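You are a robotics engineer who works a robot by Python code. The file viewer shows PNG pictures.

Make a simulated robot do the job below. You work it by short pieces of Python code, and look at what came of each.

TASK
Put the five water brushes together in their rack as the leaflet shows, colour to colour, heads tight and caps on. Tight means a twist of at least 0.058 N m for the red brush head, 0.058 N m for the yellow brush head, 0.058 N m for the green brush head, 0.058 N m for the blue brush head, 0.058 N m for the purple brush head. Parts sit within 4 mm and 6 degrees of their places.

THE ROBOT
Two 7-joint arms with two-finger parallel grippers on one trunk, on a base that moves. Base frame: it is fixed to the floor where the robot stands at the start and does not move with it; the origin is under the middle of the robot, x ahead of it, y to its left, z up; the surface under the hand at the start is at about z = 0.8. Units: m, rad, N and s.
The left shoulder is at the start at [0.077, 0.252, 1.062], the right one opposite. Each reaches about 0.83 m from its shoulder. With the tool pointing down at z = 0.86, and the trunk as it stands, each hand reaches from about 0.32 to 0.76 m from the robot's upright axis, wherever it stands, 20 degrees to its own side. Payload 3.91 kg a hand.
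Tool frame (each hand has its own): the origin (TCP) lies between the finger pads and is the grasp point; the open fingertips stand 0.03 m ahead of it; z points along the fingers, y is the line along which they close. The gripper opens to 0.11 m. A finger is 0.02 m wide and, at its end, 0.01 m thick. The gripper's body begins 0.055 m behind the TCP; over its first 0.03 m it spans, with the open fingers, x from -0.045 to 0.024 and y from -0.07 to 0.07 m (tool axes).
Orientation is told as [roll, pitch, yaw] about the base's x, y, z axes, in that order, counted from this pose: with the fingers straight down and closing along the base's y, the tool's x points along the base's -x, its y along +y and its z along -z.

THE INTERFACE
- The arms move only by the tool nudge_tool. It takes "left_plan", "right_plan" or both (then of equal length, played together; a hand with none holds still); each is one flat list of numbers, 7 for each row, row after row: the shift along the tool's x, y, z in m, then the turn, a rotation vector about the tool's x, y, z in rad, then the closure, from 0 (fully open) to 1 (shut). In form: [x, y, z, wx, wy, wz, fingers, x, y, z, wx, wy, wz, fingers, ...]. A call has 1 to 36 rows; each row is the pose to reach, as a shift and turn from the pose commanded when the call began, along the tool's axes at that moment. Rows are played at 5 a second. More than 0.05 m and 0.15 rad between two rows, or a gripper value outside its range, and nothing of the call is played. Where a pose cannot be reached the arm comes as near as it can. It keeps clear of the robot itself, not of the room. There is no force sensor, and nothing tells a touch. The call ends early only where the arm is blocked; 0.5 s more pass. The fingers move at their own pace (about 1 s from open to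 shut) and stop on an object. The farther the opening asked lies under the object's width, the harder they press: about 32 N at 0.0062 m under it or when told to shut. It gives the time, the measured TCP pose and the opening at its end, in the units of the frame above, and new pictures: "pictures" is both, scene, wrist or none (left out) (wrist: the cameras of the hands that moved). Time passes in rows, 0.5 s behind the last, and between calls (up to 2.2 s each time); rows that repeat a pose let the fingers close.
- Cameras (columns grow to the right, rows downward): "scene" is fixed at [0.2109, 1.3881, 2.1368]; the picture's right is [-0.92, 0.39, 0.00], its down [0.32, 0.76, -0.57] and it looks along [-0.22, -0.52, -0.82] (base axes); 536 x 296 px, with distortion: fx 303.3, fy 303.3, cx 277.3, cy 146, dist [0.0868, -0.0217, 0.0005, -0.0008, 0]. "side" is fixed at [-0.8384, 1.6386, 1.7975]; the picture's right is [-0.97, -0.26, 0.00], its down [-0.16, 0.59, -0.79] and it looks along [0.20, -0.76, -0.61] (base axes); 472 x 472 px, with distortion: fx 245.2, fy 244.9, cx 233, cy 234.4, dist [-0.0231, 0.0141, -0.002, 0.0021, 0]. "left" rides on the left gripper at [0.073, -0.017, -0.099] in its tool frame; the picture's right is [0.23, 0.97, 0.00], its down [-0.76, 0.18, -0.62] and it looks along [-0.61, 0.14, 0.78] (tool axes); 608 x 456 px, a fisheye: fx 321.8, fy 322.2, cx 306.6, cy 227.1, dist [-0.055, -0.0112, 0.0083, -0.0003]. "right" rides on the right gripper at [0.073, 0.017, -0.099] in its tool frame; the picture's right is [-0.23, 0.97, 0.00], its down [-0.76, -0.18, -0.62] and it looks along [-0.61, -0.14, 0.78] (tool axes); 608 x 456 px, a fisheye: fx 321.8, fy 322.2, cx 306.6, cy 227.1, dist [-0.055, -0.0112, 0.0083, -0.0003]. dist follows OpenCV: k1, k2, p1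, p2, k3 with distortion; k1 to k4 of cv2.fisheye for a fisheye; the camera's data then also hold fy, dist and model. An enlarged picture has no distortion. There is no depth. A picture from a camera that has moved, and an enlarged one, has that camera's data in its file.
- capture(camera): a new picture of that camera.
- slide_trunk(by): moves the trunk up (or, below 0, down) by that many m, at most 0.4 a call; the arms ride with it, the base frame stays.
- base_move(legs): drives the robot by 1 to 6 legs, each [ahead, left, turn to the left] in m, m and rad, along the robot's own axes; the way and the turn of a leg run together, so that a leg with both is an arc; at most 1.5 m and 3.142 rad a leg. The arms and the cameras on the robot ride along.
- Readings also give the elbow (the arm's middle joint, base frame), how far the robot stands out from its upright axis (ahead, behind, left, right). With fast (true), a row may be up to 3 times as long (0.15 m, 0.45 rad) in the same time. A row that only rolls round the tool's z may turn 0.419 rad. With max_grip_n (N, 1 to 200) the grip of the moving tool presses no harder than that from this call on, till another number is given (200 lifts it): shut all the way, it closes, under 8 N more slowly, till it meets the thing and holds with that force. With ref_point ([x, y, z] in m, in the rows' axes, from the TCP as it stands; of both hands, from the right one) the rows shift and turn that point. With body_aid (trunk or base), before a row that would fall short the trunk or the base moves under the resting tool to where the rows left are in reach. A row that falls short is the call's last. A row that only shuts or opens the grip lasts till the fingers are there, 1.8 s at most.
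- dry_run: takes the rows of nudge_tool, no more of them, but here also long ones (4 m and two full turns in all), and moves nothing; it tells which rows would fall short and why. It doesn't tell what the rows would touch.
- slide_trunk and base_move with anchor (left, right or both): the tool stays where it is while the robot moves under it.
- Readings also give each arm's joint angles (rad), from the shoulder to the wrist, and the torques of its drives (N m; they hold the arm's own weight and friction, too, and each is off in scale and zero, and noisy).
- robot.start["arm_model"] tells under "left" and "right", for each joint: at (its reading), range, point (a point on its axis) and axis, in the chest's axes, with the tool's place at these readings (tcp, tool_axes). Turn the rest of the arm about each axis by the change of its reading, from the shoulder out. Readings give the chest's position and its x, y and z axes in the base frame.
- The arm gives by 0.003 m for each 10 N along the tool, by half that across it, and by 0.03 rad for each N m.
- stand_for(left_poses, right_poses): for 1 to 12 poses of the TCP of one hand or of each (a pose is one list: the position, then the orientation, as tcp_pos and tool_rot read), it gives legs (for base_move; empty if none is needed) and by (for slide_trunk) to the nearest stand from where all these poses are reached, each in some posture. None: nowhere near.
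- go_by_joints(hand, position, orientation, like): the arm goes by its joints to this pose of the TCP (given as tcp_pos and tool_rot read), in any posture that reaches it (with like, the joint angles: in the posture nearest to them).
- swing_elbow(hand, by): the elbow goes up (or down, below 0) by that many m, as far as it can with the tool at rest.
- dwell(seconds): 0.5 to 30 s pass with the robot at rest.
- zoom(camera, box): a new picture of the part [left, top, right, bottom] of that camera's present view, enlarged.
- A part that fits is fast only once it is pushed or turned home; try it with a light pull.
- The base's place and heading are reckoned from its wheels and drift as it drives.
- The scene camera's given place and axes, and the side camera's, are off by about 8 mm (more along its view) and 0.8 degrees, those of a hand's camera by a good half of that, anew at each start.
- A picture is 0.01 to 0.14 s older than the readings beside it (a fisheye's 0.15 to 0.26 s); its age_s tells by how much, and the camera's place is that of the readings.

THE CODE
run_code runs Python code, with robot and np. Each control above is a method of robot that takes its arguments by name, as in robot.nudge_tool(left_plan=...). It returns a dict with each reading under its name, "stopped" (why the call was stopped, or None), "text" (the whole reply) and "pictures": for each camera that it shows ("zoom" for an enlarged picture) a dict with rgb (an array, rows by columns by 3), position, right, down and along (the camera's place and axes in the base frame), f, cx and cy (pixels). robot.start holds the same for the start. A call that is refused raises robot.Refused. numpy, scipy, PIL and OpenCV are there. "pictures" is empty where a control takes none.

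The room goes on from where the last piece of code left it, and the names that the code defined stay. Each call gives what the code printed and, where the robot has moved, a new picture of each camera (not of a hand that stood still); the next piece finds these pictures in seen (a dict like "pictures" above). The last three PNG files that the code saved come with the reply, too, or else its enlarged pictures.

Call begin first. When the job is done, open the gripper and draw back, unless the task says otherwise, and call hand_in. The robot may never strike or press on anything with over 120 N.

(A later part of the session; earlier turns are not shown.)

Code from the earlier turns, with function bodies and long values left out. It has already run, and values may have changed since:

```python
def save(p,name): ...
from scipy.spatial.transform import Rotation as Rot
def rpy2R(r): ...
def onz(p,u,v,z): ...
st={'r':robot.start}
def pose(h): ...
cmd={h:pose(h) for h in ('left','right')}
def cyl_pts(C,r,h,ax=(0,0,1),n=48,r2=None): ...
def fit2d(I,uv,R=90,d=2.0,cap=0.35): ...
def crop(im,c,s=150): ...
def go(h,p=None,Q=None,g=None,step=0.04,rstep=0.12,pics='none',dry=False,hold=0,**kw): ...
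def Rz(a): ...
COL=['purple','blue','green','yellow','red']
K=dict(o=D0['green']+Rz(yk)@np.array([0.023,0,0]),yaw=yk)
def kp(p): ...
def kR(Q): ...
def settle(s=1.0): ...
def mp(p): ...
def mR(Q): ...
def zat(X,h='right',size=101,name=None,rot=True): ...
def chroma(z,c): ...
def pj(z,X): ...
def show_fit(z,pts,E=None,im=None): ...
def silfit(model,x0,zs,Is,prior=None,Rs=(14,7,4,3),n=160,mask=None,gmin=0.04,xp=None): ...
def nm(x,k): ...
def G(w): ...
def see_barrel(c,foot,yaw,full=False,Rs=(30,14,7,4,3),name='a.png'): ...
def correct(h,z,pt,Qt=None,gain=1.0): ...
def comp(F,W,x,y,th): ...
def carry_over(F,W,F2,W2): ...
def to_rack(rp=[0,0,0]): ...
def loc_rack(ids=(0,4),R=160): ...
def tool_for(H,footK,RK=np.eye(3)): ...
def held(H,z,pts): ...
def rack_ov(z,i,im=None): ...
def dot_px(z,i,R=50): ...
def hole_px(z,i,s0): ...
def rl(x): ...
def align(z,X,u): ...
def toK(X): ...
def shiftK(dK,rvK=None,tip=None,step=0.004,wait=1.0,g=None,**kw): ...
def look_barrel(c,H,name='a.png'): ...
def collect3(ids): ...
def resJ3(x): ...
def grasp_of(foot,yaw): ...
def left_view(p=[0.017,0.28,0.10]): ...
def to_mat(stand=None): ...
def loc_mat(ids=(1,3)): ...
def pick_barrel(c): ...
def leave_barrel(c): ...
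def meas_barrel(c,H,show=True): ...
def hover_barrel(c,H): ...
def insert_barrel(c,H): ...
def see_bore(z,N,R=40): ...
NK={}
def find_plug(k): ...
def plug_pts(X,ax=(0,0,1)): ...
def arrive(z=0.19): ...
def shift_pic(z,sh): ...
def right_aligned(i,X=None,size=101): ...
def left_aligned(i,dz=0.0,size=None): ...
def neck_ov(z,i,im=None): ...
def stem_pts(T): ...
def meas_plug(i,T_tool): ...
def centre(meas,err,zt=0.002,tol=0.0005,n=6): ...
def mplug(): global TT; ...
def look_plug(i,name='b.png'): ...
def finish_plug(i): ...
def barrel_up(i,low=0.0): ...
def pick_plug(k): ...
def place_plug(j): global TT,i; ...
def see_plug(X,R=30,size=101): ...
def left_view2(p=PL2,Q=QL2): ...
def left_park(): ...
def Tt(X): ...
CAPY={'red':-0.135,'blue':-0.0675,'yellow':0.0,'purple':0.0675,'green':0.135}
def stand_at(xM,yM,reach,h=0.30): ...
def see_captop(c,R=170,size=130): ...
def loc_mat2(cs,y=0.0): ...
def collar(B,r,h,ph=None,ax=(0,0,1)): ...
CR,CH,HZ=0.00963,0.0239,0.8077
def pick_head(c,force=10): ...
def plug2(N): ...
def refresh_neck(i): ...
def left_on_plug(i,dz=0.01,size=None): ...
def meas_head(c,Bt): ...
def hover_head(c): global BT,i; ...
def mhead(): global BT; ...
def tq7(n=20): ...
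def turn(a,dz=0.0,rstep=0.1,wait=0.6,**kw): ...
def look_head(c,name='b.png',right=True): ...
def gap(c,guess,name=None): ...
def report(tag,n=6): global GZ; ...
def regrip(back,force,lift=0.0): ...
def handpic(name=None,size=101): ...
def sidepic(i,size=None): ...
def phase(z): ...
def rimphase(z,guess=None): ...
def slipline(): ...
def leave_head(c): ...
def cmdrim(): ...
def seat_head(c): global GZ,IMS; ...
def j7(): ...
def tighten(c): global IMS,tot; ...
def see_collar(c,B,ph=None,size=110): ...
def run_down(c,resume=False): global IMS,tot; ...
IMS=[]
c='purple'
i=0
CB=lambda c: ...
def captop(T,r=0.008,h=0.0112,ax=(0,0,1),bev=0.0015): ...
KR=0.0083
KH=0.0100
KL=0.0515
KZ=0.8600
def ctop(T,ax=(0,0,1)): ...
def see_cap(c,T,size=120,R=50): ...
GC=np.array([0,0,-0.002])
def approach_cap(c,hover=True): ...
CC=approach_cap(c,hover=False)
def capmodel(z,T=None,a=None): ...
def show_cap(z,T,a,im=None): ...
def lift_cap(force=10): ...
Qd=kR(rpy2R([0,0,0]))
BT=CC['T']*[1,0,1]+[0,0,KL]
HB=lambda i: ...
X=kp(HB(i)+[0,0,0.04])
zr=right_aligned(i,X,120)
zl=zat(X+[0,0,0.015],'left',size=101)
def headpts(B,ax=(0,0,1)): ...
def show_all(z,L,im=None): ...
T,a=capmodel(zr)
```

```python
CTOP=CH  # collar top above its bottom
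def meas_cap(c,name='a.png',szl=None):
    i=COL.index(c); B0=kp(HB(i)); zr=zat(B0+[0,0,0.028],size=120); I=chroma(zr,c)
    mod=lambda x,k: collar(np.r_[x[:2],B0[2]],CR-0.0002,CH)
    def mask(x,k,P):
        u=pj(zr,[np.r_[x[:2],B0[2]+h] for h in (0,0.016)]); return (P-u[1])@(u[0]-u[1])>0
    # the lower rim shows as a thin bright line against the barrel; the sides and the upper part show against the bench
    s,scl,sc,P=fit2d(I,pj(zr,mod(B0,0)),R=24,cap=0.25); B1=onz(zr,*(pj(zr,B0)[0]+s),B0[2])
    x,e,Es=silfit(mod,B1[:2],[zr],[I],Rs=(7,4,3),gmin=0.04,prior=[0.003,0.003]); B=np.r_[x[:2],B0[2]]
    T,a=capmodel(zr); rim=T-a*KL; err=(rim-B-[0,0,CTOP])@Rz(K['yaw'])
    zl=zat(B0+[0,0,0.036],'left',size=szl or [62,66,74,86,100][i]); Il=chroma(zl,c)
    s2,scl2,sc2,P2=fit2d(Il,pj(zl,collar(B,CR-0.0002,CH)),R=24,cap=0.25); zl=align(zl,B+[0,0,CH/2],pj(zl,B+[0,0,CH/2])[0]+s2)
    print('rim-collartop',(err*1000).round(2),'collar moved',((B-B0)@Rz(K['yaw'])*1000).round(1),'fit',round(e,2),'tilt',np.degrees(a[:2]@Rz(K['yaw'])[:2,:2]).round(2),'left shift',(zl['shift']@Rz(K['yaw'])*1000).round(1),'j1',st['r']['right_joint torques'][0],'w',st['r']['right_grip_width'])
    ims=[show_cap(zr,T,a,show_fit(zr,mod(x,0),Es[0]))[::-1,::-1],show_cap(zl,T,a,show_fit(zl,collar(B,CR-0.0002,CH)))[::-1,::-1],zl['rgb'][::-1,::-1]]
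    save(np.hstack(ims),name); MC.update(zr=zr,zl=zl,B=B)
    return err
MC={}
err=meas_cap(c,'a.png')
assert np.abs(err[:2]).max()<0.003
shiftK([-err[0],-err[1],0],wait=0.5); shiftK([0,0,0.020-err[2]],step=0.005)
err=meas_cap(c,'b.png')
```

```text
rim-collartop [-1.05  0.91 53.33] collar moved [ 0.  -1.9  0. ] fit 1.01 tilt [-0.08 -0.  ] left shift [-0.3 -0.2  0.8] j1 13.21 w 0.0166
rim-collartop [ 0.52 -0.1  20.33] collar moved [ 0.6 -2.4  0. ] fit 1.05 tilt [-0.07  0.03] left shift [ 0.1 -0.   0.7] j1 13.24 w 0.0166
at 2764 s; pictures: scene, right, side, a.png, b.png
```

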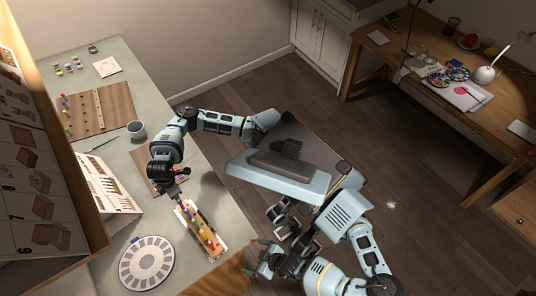

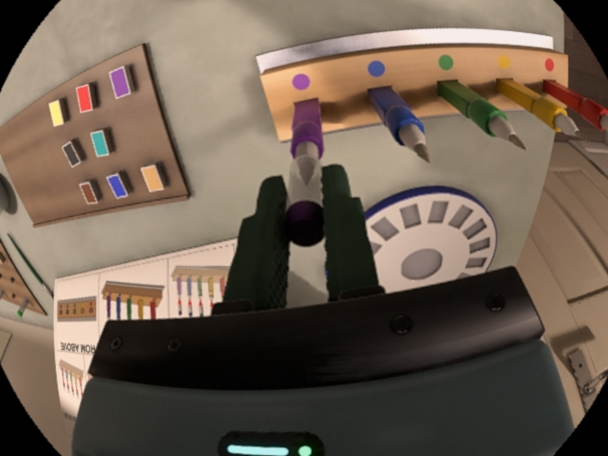

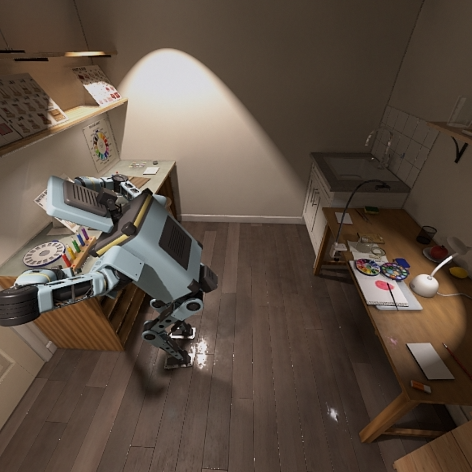

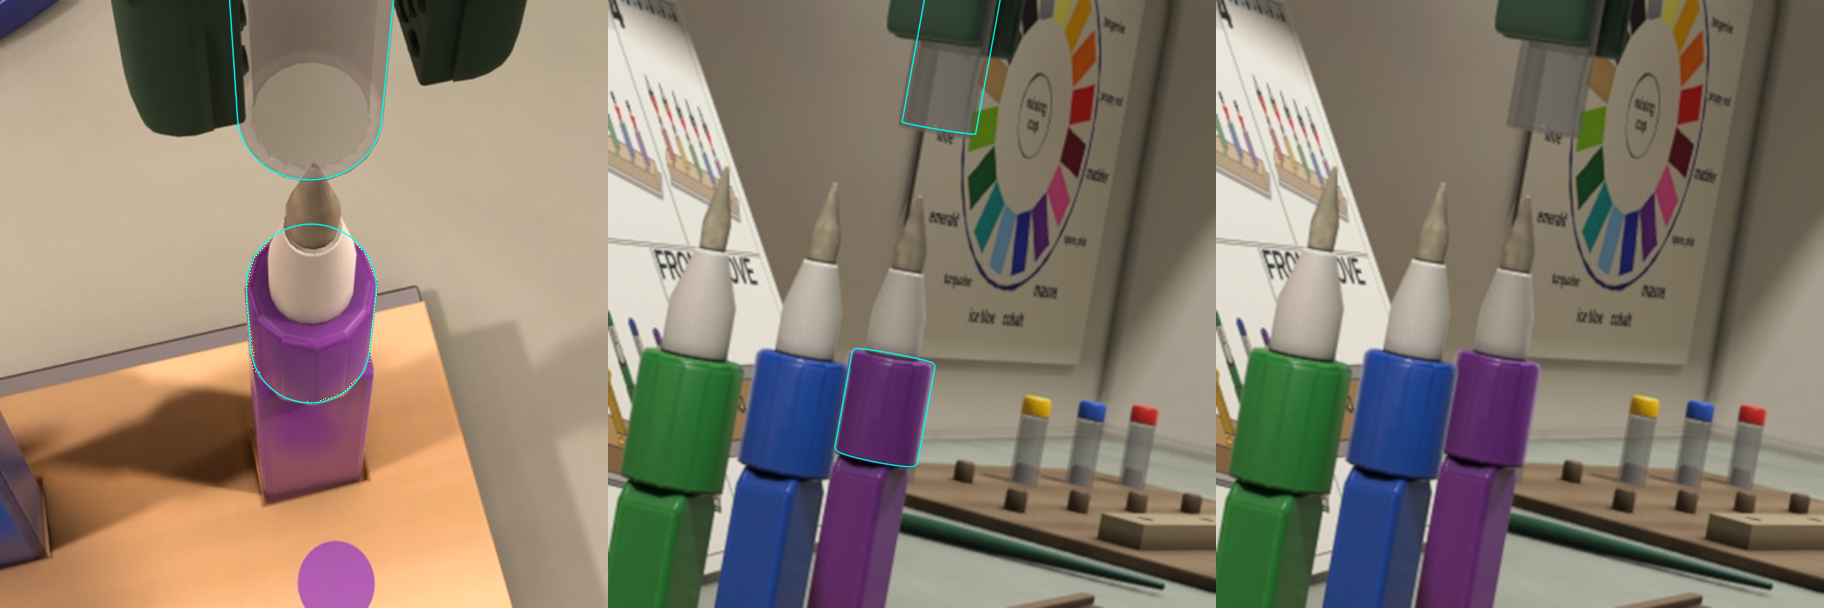

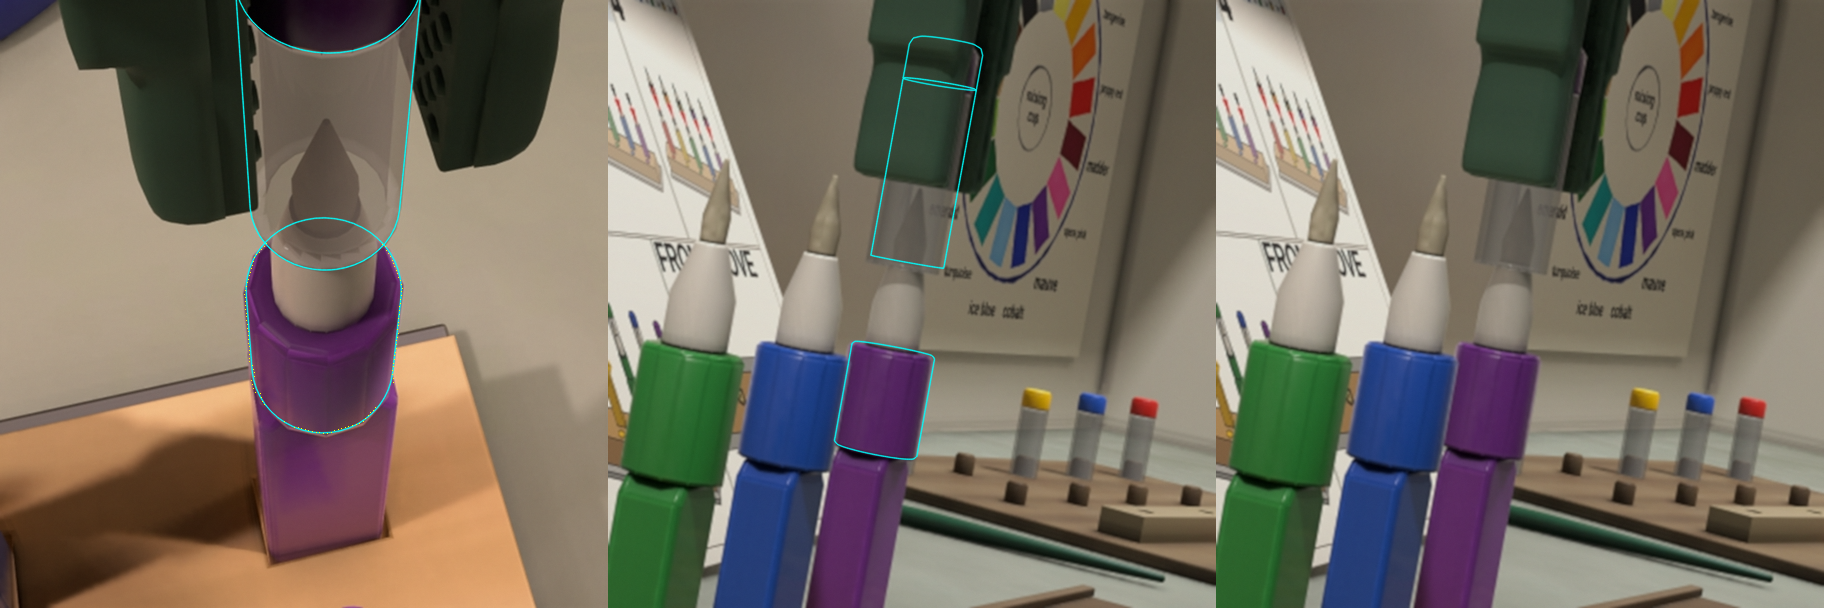

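```python
def tqs(n=3):
    v=[st['r']['right_joint torques']]+[settle(0.5)['right_joint torques'] for k in range(n-1)]; return np.mean(v,0).round(2)
def cap_line(tag):
    B=MC['B']; p,Q=pose('right'); pc,Qc=cmd['right']
    zl=zat(B+[0,0,0.028],'left',size=[50,54,60,70,84][i]); s2,scl2,sc2,P2=fit2d(chroma(zl,c),pj(zl,collar(B,CR-0.0002,CH)),R=30,cap=0.25)
    IMS.append(crop(zl['rgb'],pj(zl,B+[0,0,0.028])[0]+s2,400)[::-1,::-1])
    z=zat(p+Q@[0,0,0.025],size=150); T,a=capmodel(z); IMR.append(show_cap(z,T,a)[::-1,::-1][:,104:504])
    print(tag,'rim',((p+Q@BT-B-[0,0,CTOP])@Rz(K['yaw'])*1000).round(1),'cmd',round(((pc+Qc@BT-B)[2]-CTOP)*1000,1),tqs(),st['r']['right_grip_width'])
def cap_sheet(name='a.png'): save(np.vstack([np.hstack(IMS),np.hstack(IMR)]),name)
IMS=[];IMR=[]
shiftK([-0.0007,0,-0.008],step=0.002); cap_line('a')
shiftK([0,0,-0.004],step=0.001); cap_line('b')
shiftK([0,0,-0.003],step=0.001); cap_line('c')
shiftK([0,0,-0.003],step=0.001); cap_line('d'); cap_sheet()
```

```text
a rim [-1.   1.1 11.2] cmd 10.8 [13.6  -2.34  8.06 -0.94  0.11  0.29  0.06] 0.0166
b rim [-1.1 -0.   8.6] cmd 6.8 [13.33 -1.8   8.32 -0.9   0.16  0.34  0.03] 0.0166
c rim [-0.4  0.3  3.5] cmd 3.8 [13.4  -1.79  8.08 -1.13  0.13  0.33 -0.02] 0.0166
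d rim [-0.5  1.1  0.5] cmd 0.8 [13.77 -1.74  8.22 -1.17  0.11  0.27 -0.02] 0.0166
at 2777 s; pictures: scene, right, side, a.png
```

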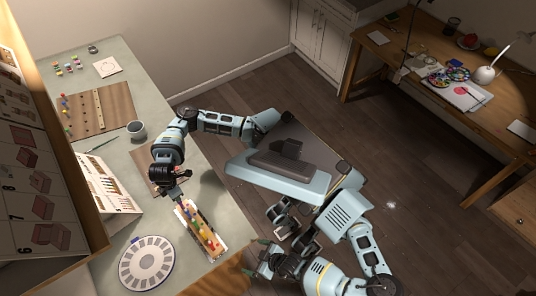

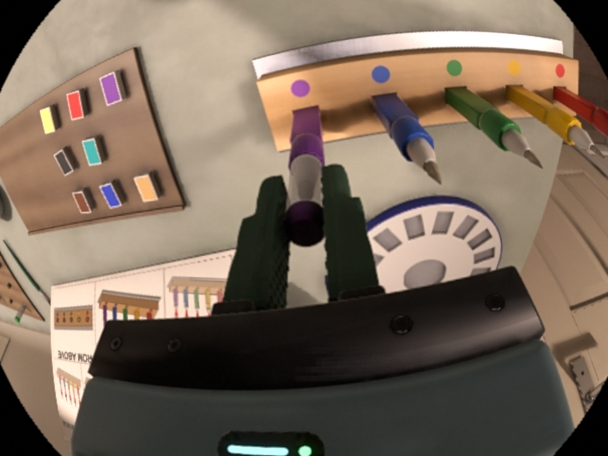

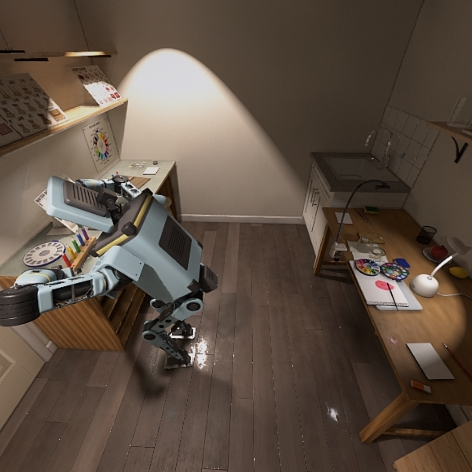

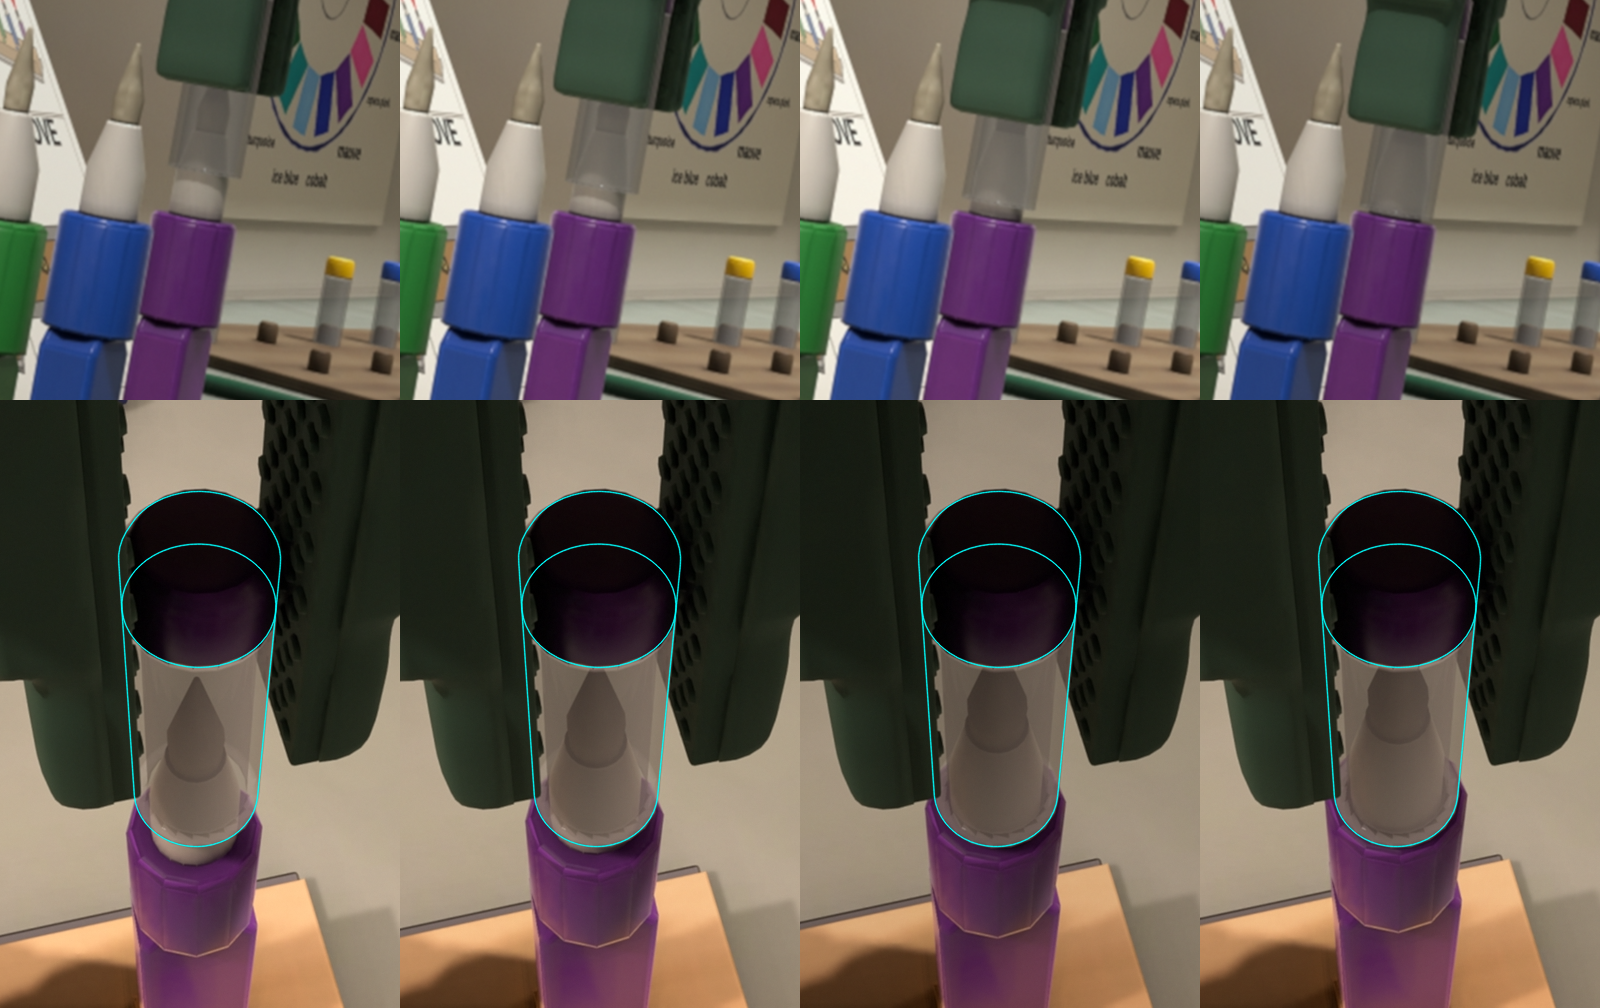

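```python
IMS=[];IMR=[]
go('right',g=1.0,max_grip_n=22); settle(0.6)
for k in range(4):
    shiftK([0,0,-0.0015],step=0.0008); cap_line('p%d'%k)
cap_sheet()
```

```text
p0 rim [-0.   1.2 -0.1] cmd -0.7 [12.3  -1.61  7.37 -0.89  0.14  0.31  0.01] 0.0165
p1 rim [-0.   1.4 -0.1] cmd -2.2 [11.52 -1.72  6.69 -0.53  0.17  0.3  -0.01] 0.0165
p2 rim [-0.4  1.1 -0.1] cmd -3.7 [10.9  -1.56  5.66 -0.79  0.14  0.41 -0.02] 0.0165
p3 rim [-0.3  1.5 -0.1] cmd -5.2 [ 9.33 -1.77  4.97 -0.57  0.2   0.18  0.01] 0.0165
at 2789 s; pictures: scene, side, a.png
```

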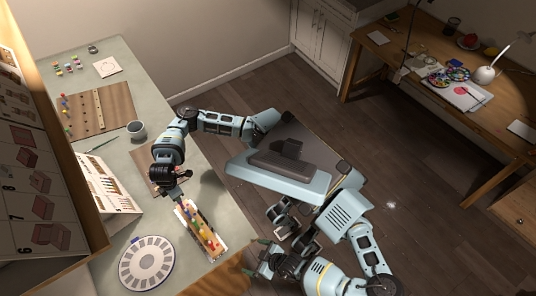

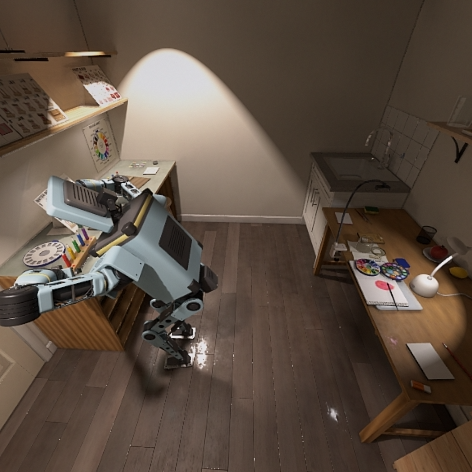

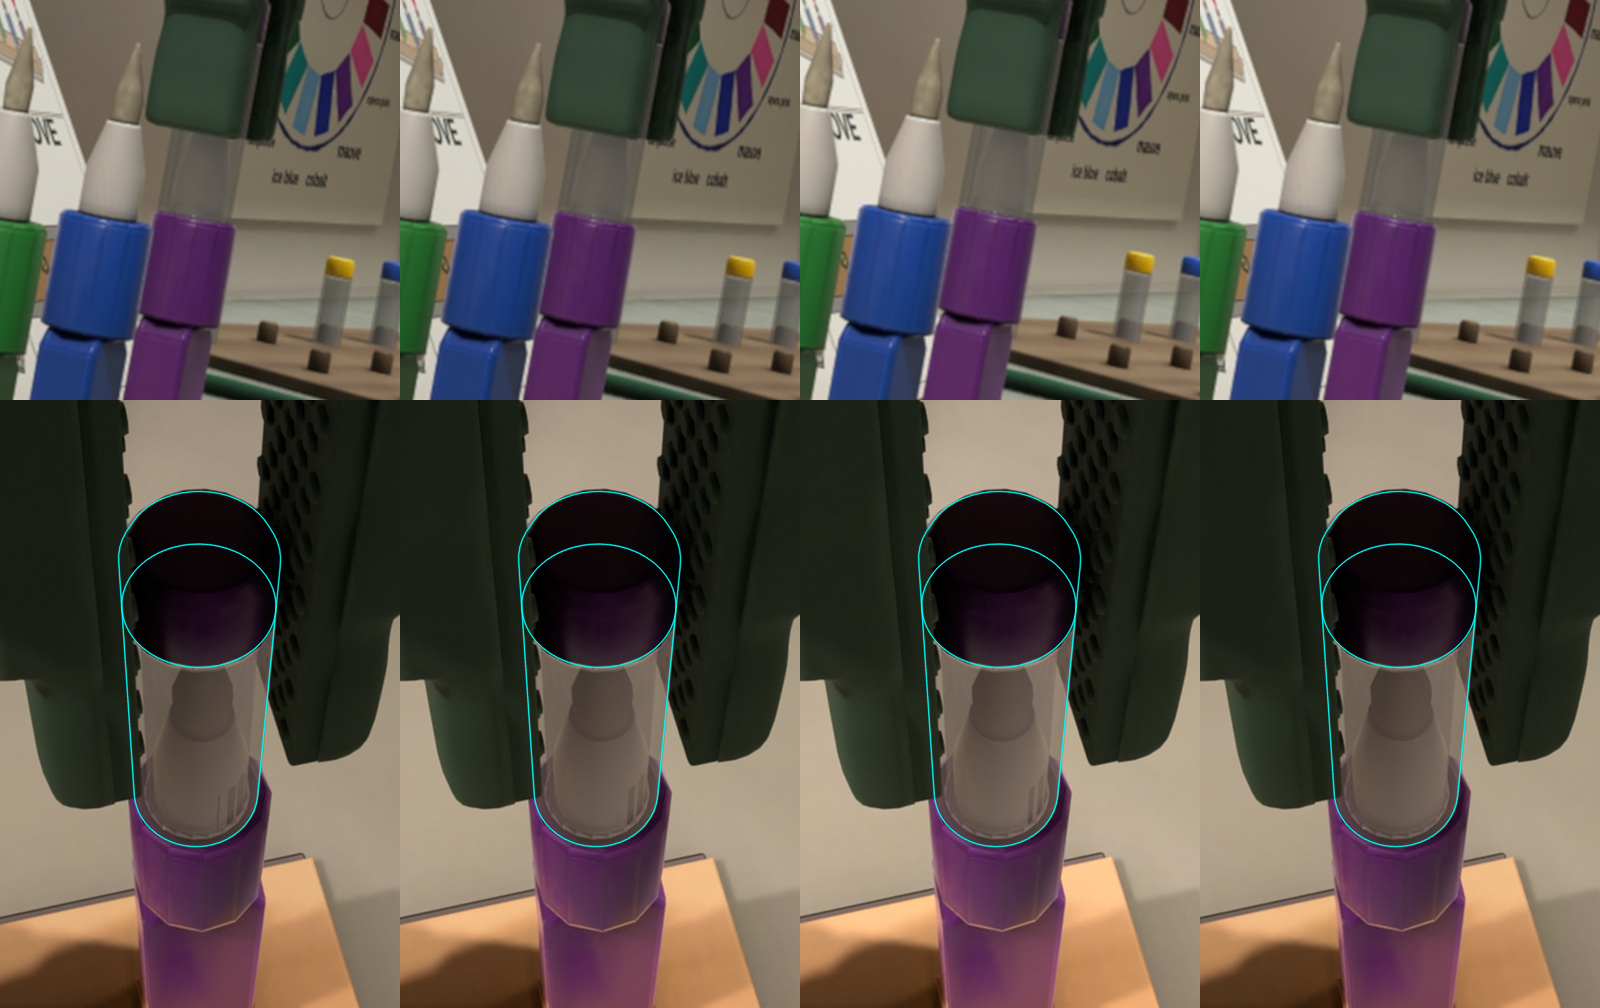

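```python
IMS=[];IMR=[]
shiftK([0,0,0.005],step=0.0015); cap_line('zero')
shiftK([0,0,0.002],step=0.001); cap_line('+2')
shiftK([0,0,0.003],step=0.001); cap_line('+5')
cap_sheet()
```

```text
zero rim [-0.9  0.8  0.3] cmd -0.2 [12.36 -1.52  6.88 -0.87  0.03  0.44  0.01] 0.0165
+2 rim [-0.9  0.7  1.2] cmd 1.8 [13.32 -1.73  8.16 -1.16  0.16  0.28 -0.04] 0.0165
+5 rim [0.4 0.2 6.1] cmd 4.8 [13.57 -2.14  8.39 -1.16  0.14  0.32  0.05] 0.0165
at 2801 s; pictures: scene, right, side, a.png
```

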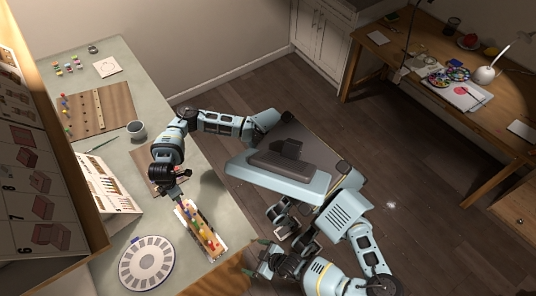

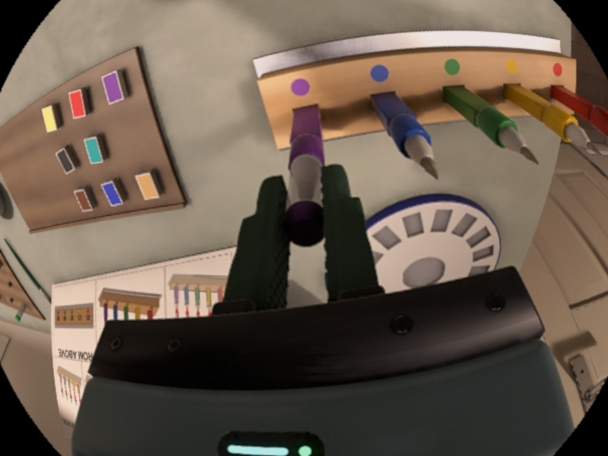

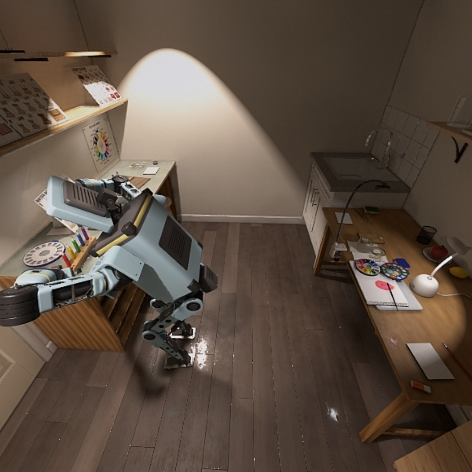

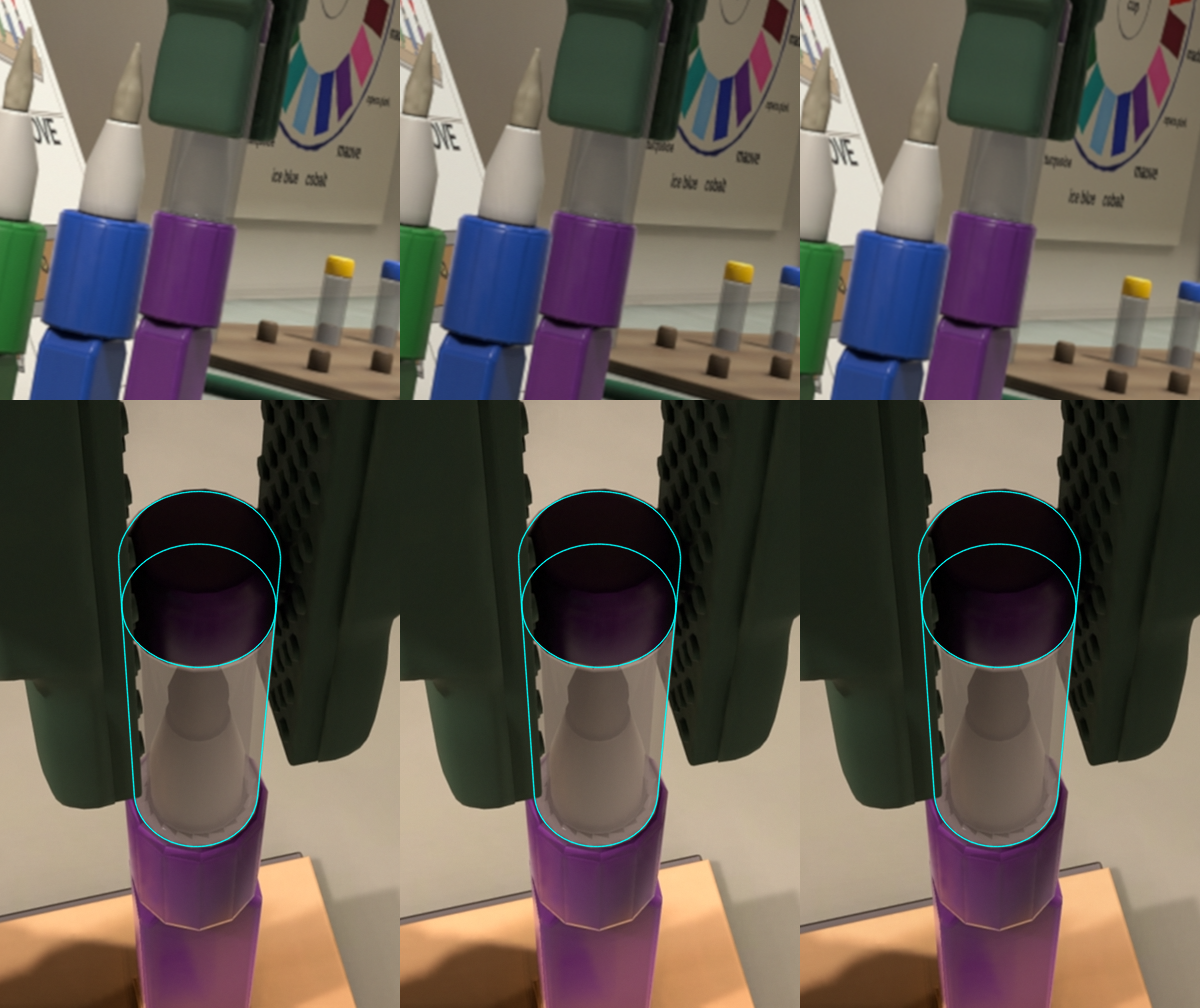

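```python
IMS=[];IMR=[]
shiftK([0,0,-0.008],step=0.0015); cap_line('down')
shiftK([0,0,0.002],step=0.001,wait=0.5)
def leave_cap(c):
    i=COL.index(c); go('right',g=G(0.032)); settle(0.6); shiftK([0,0,0.06],step=0.012)
    X=kp(HB(i)+[0,0,0.03]); zl=zat(X,'left',size=101); zr=zat(X,size=120)
    save(np.hstack([zr['rgb'][::-1,::-1],zl['rgb'][::-1,::-1]]),'c.png')
leave_cap(c)
```

```text
down rim [-0.2  1.   0.3] cmd -3.2 [10.99 -1.36  5.93 -0.88  0.1   0.26 -0.03] 0.0165
at 2812 s; pictures: scene, right, side, c.png
```

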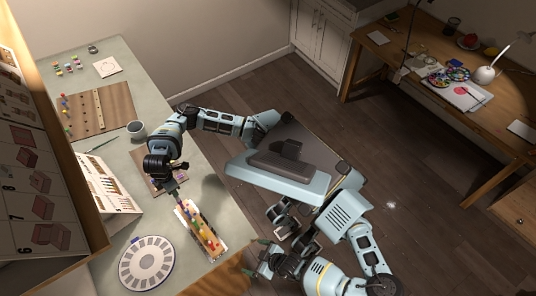

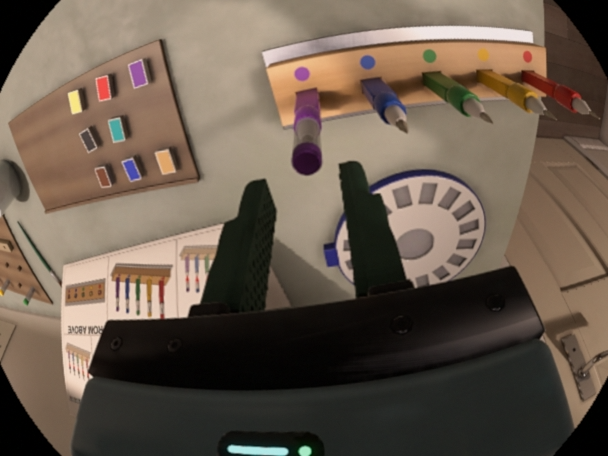

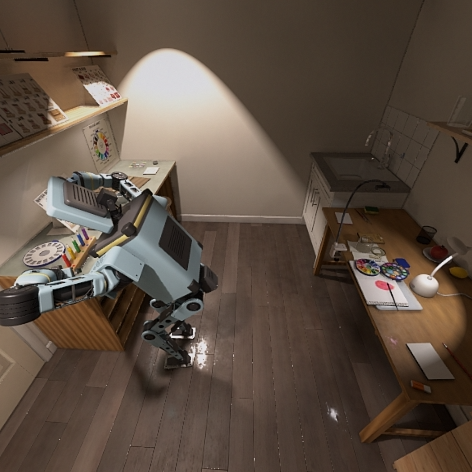

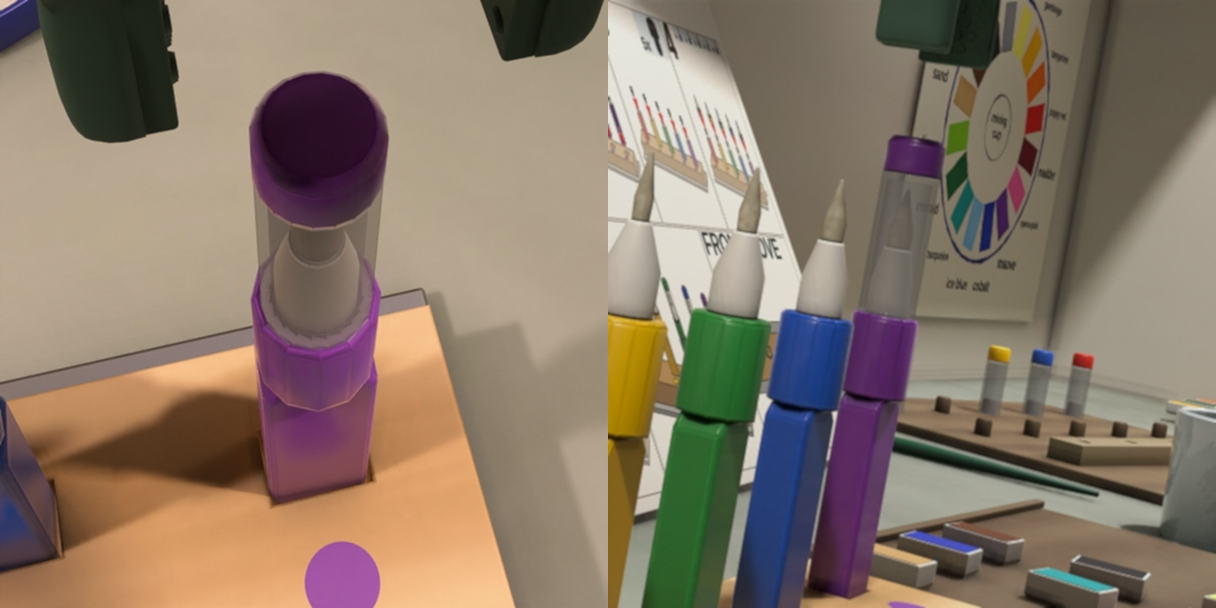

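```python
c='blue'; i=1
to_mat(stand_at(0.1484,CAPY[c],0.61)); loc_mat2(('red','yellow'),-0.0675)
CC=approach_cap(c); print(CC); lift_cap()
```

```text
stand [ 0.059 -0.063  0.   ]
base [-0.0353 -0.0477  0.102 ] t 2826.1
cap red [-12.  -11.7   0. ] 0.92 -1.9
cap yellow [-11.4 -12.3   0. ] 0.91 -1.3
mat shift [-11.2 -11.2] -0.33
blue cap seen [ 1.3 -0.4  0. ] fit 0.95 0.98 1.1
blue cap seen [ 0.8 -1.   0. ] fit 0.46 0.93 0.2
  to go [-1.49  0.94 -6.99] [ 0.28 -0.09 -0.16]
blue cap seen [-0.6 -0.5  0. ] fit 0.63 0.92 -0.6
  to go [-0.5  -0.06 -0.1 ] [ 0.26 -0.07 -0.08]
{'T': array([ 0.0005, -0.0002, -0.0019]), 'a': array([ 0.0005, -0.0047, -1.    ])}
w 0.0168 0.0168
at 2845 s; pictures: scene, right, left, side, a.png, b.png
```

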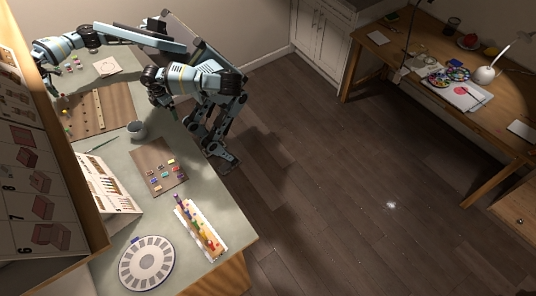

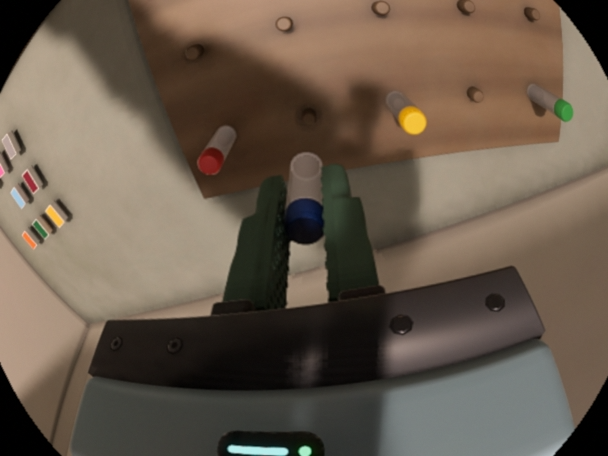

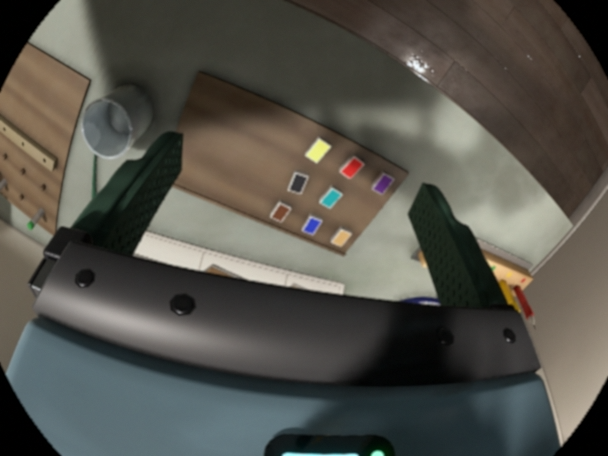

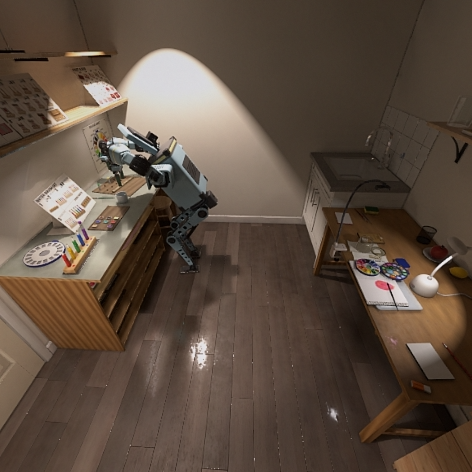

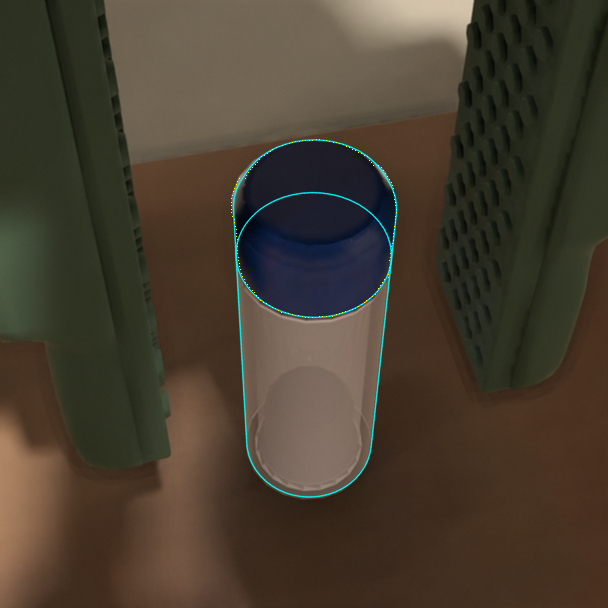

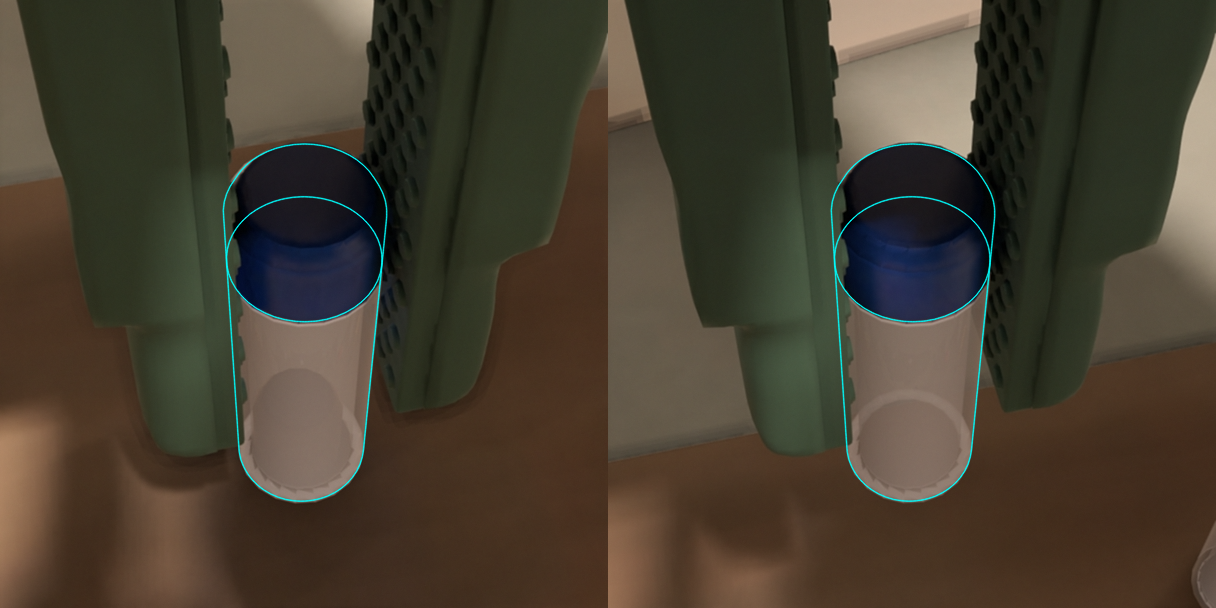

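```python
def hover_cap(c):
    global BT
    i=COL.index(c); arrive(0.22); Qd=kR(rpy2R([0,0,0])); BT=CC['T']*[1,0,1]+[0,0,KL]
    go('right',kp([NK[i][0],NK[i][1],0.22]),Qd); go('right',kp([NK[i][0],NK[i][1],0.132+BT[2]]),Qd,step=0.02); settle()
    err=meas_cap(c,'a.png'); assert np.abs(err[:2]).max()<0.004
    shiftK([-err[0],-err[1],0],wait=0.5); shiftK([0,0,0.021-err[2]],step=0.005)
    err=meas_cap(c,'b.png')
    for it in range(3):
        if np.abs(err[:2]).max()<0.0007: break
        shiftK([-0.8*err[0],-0.8*err[1],0]); err=meas_cap(c,'b.png')
    return err
err=hover_cap(c)
```

```text
base [-0.1374  0.853   0.084 ] t 2856.1
dot 0 1.0 6.85 [ 4.2 -1.6  0. ]
dot 4 0.99 6.78 [ 6.  -1.2  0. ]
rack [0.3912 0.7515 0.8389] 5.41 0.1
rim-collartop [-1.43 -0.77 49.36] collar moved [ 0.1 -0.2  0. ] fit 0.7 tilt [-0.12  0.09] left shift [-1.6 -0.6  0.2] j1 13.65 w 0.0168
rim-collartop [-0.22 -1.22 22.48] collar moved [ 1.4 -0.5  0. ] fit 1.08 tilt [-0.1   0.07] left shift [-0.6 -0.4  1.4] j1 14.48 w 0.0168
rim-collartop [ 0.    0.18 20.72] collar moved [0.6 0.1 0. ] fit 1.1 tilt [0.   0.06] left shift [-1.1 -0.5  1.3] j1 15.05 w 0.0168
at 2871 s; pictures: scene, right, left, side, a.png, b.png
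```

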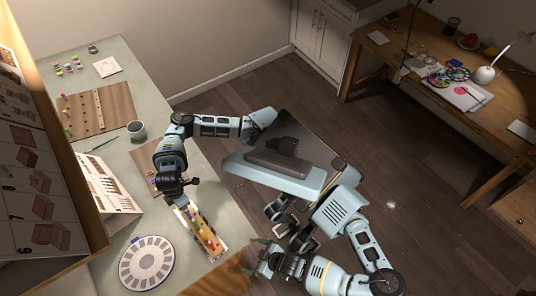

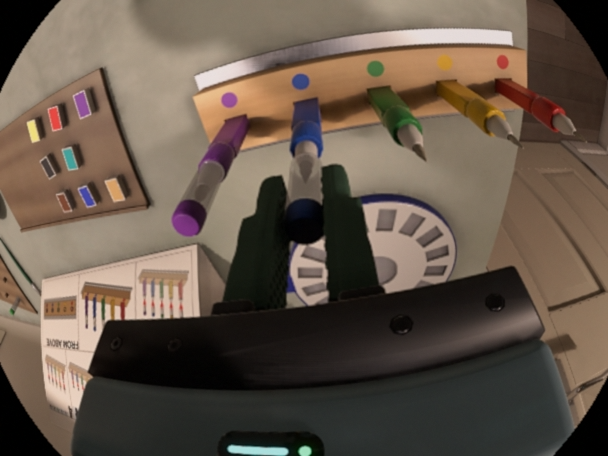

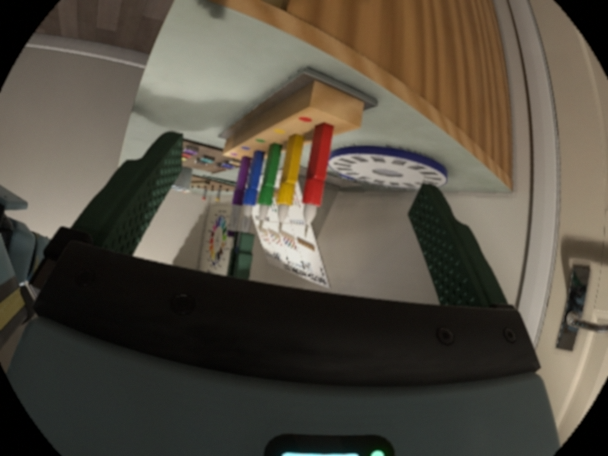

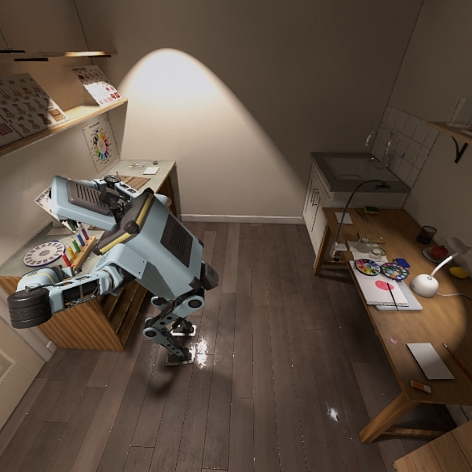

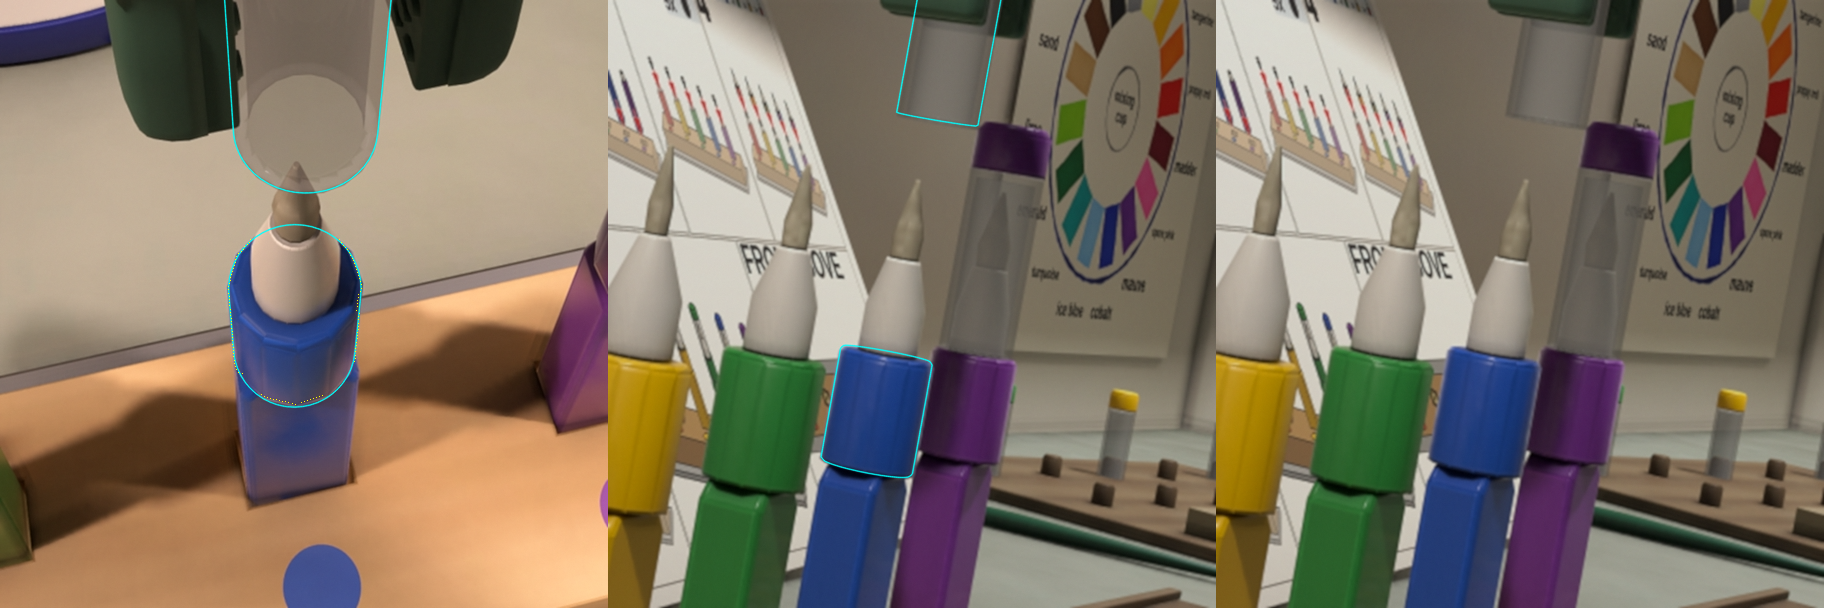

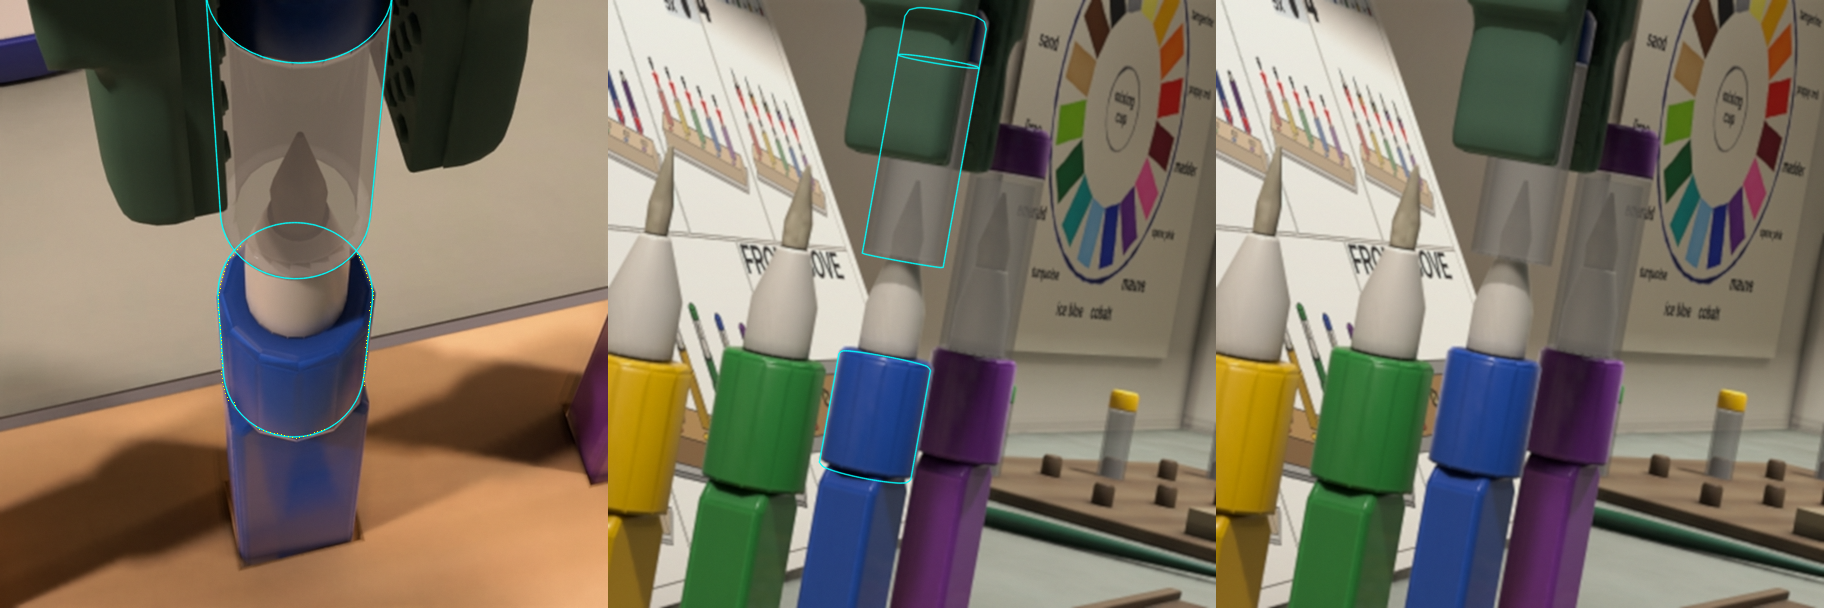

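```python
def cmd_rim():
    pc,Qc=cmd['right']; return (pc+Qc@BT-MC['B'])[2]-CTOP
def press_cap(c,err):
    global IMS,IMR
    IMS=[];IMR=[]; j0=tqs(4)[0]; d0=err[2]-cmd_rim()
    shiftK([0,0,0.011-err[2]],step=0.002,wait=0.5); shiftK([0,0,-0.005],step=0.001); cap_line('6mm')
    assert tqs(3)[0]>j0-1.6,'catches'
    shiftK([0,0,-0.004],step=0.001,wait=0.8); assert tqs(3)[0]>j0-1.8,'catches'
    go('right',g=1.0,max_grip_n=22); settle(0.6)
    for k in range(7):
        shiftK([0,0,-0.0015],step=0.0008,wait=0.6); t=tqs(3)[0]; print('  push',round((cmd_rim()+d0)*1000,1),t)
        if t<j0-3.8: break
    cap_line('pressed')
    shiftK([0,0,0.0045-cmd_rim()-d0],step=0.0012); cap_line('pulled'); cap_sheet('a.png')
    return d0
d0=press_cap(c,err)
```

```text
6mm rim [-0.5  0.6  5.7] cmd 6.0 [14.67 -1.46  7.98 -1.15  0.12  0.3   0.02] 0.0168
  push 0.5 14.19
  push -1.0 13.41
  push -2.5 12.36
  push -4.0 10.83
pressed rim [-0.7  0.3  1.2] cmd -4.0 [10.95 -1.51  5.25 -0.79  0.28  0.15 -0.01] 0.0165
pulled rim [-0.6  0.9  3.7] cmd 4.5 [14.32 -0.93  8.5  -1.2   0.03  0.2   0.01] 0.0165
at 2897 s; pictures: scene, right, side, a.png
```

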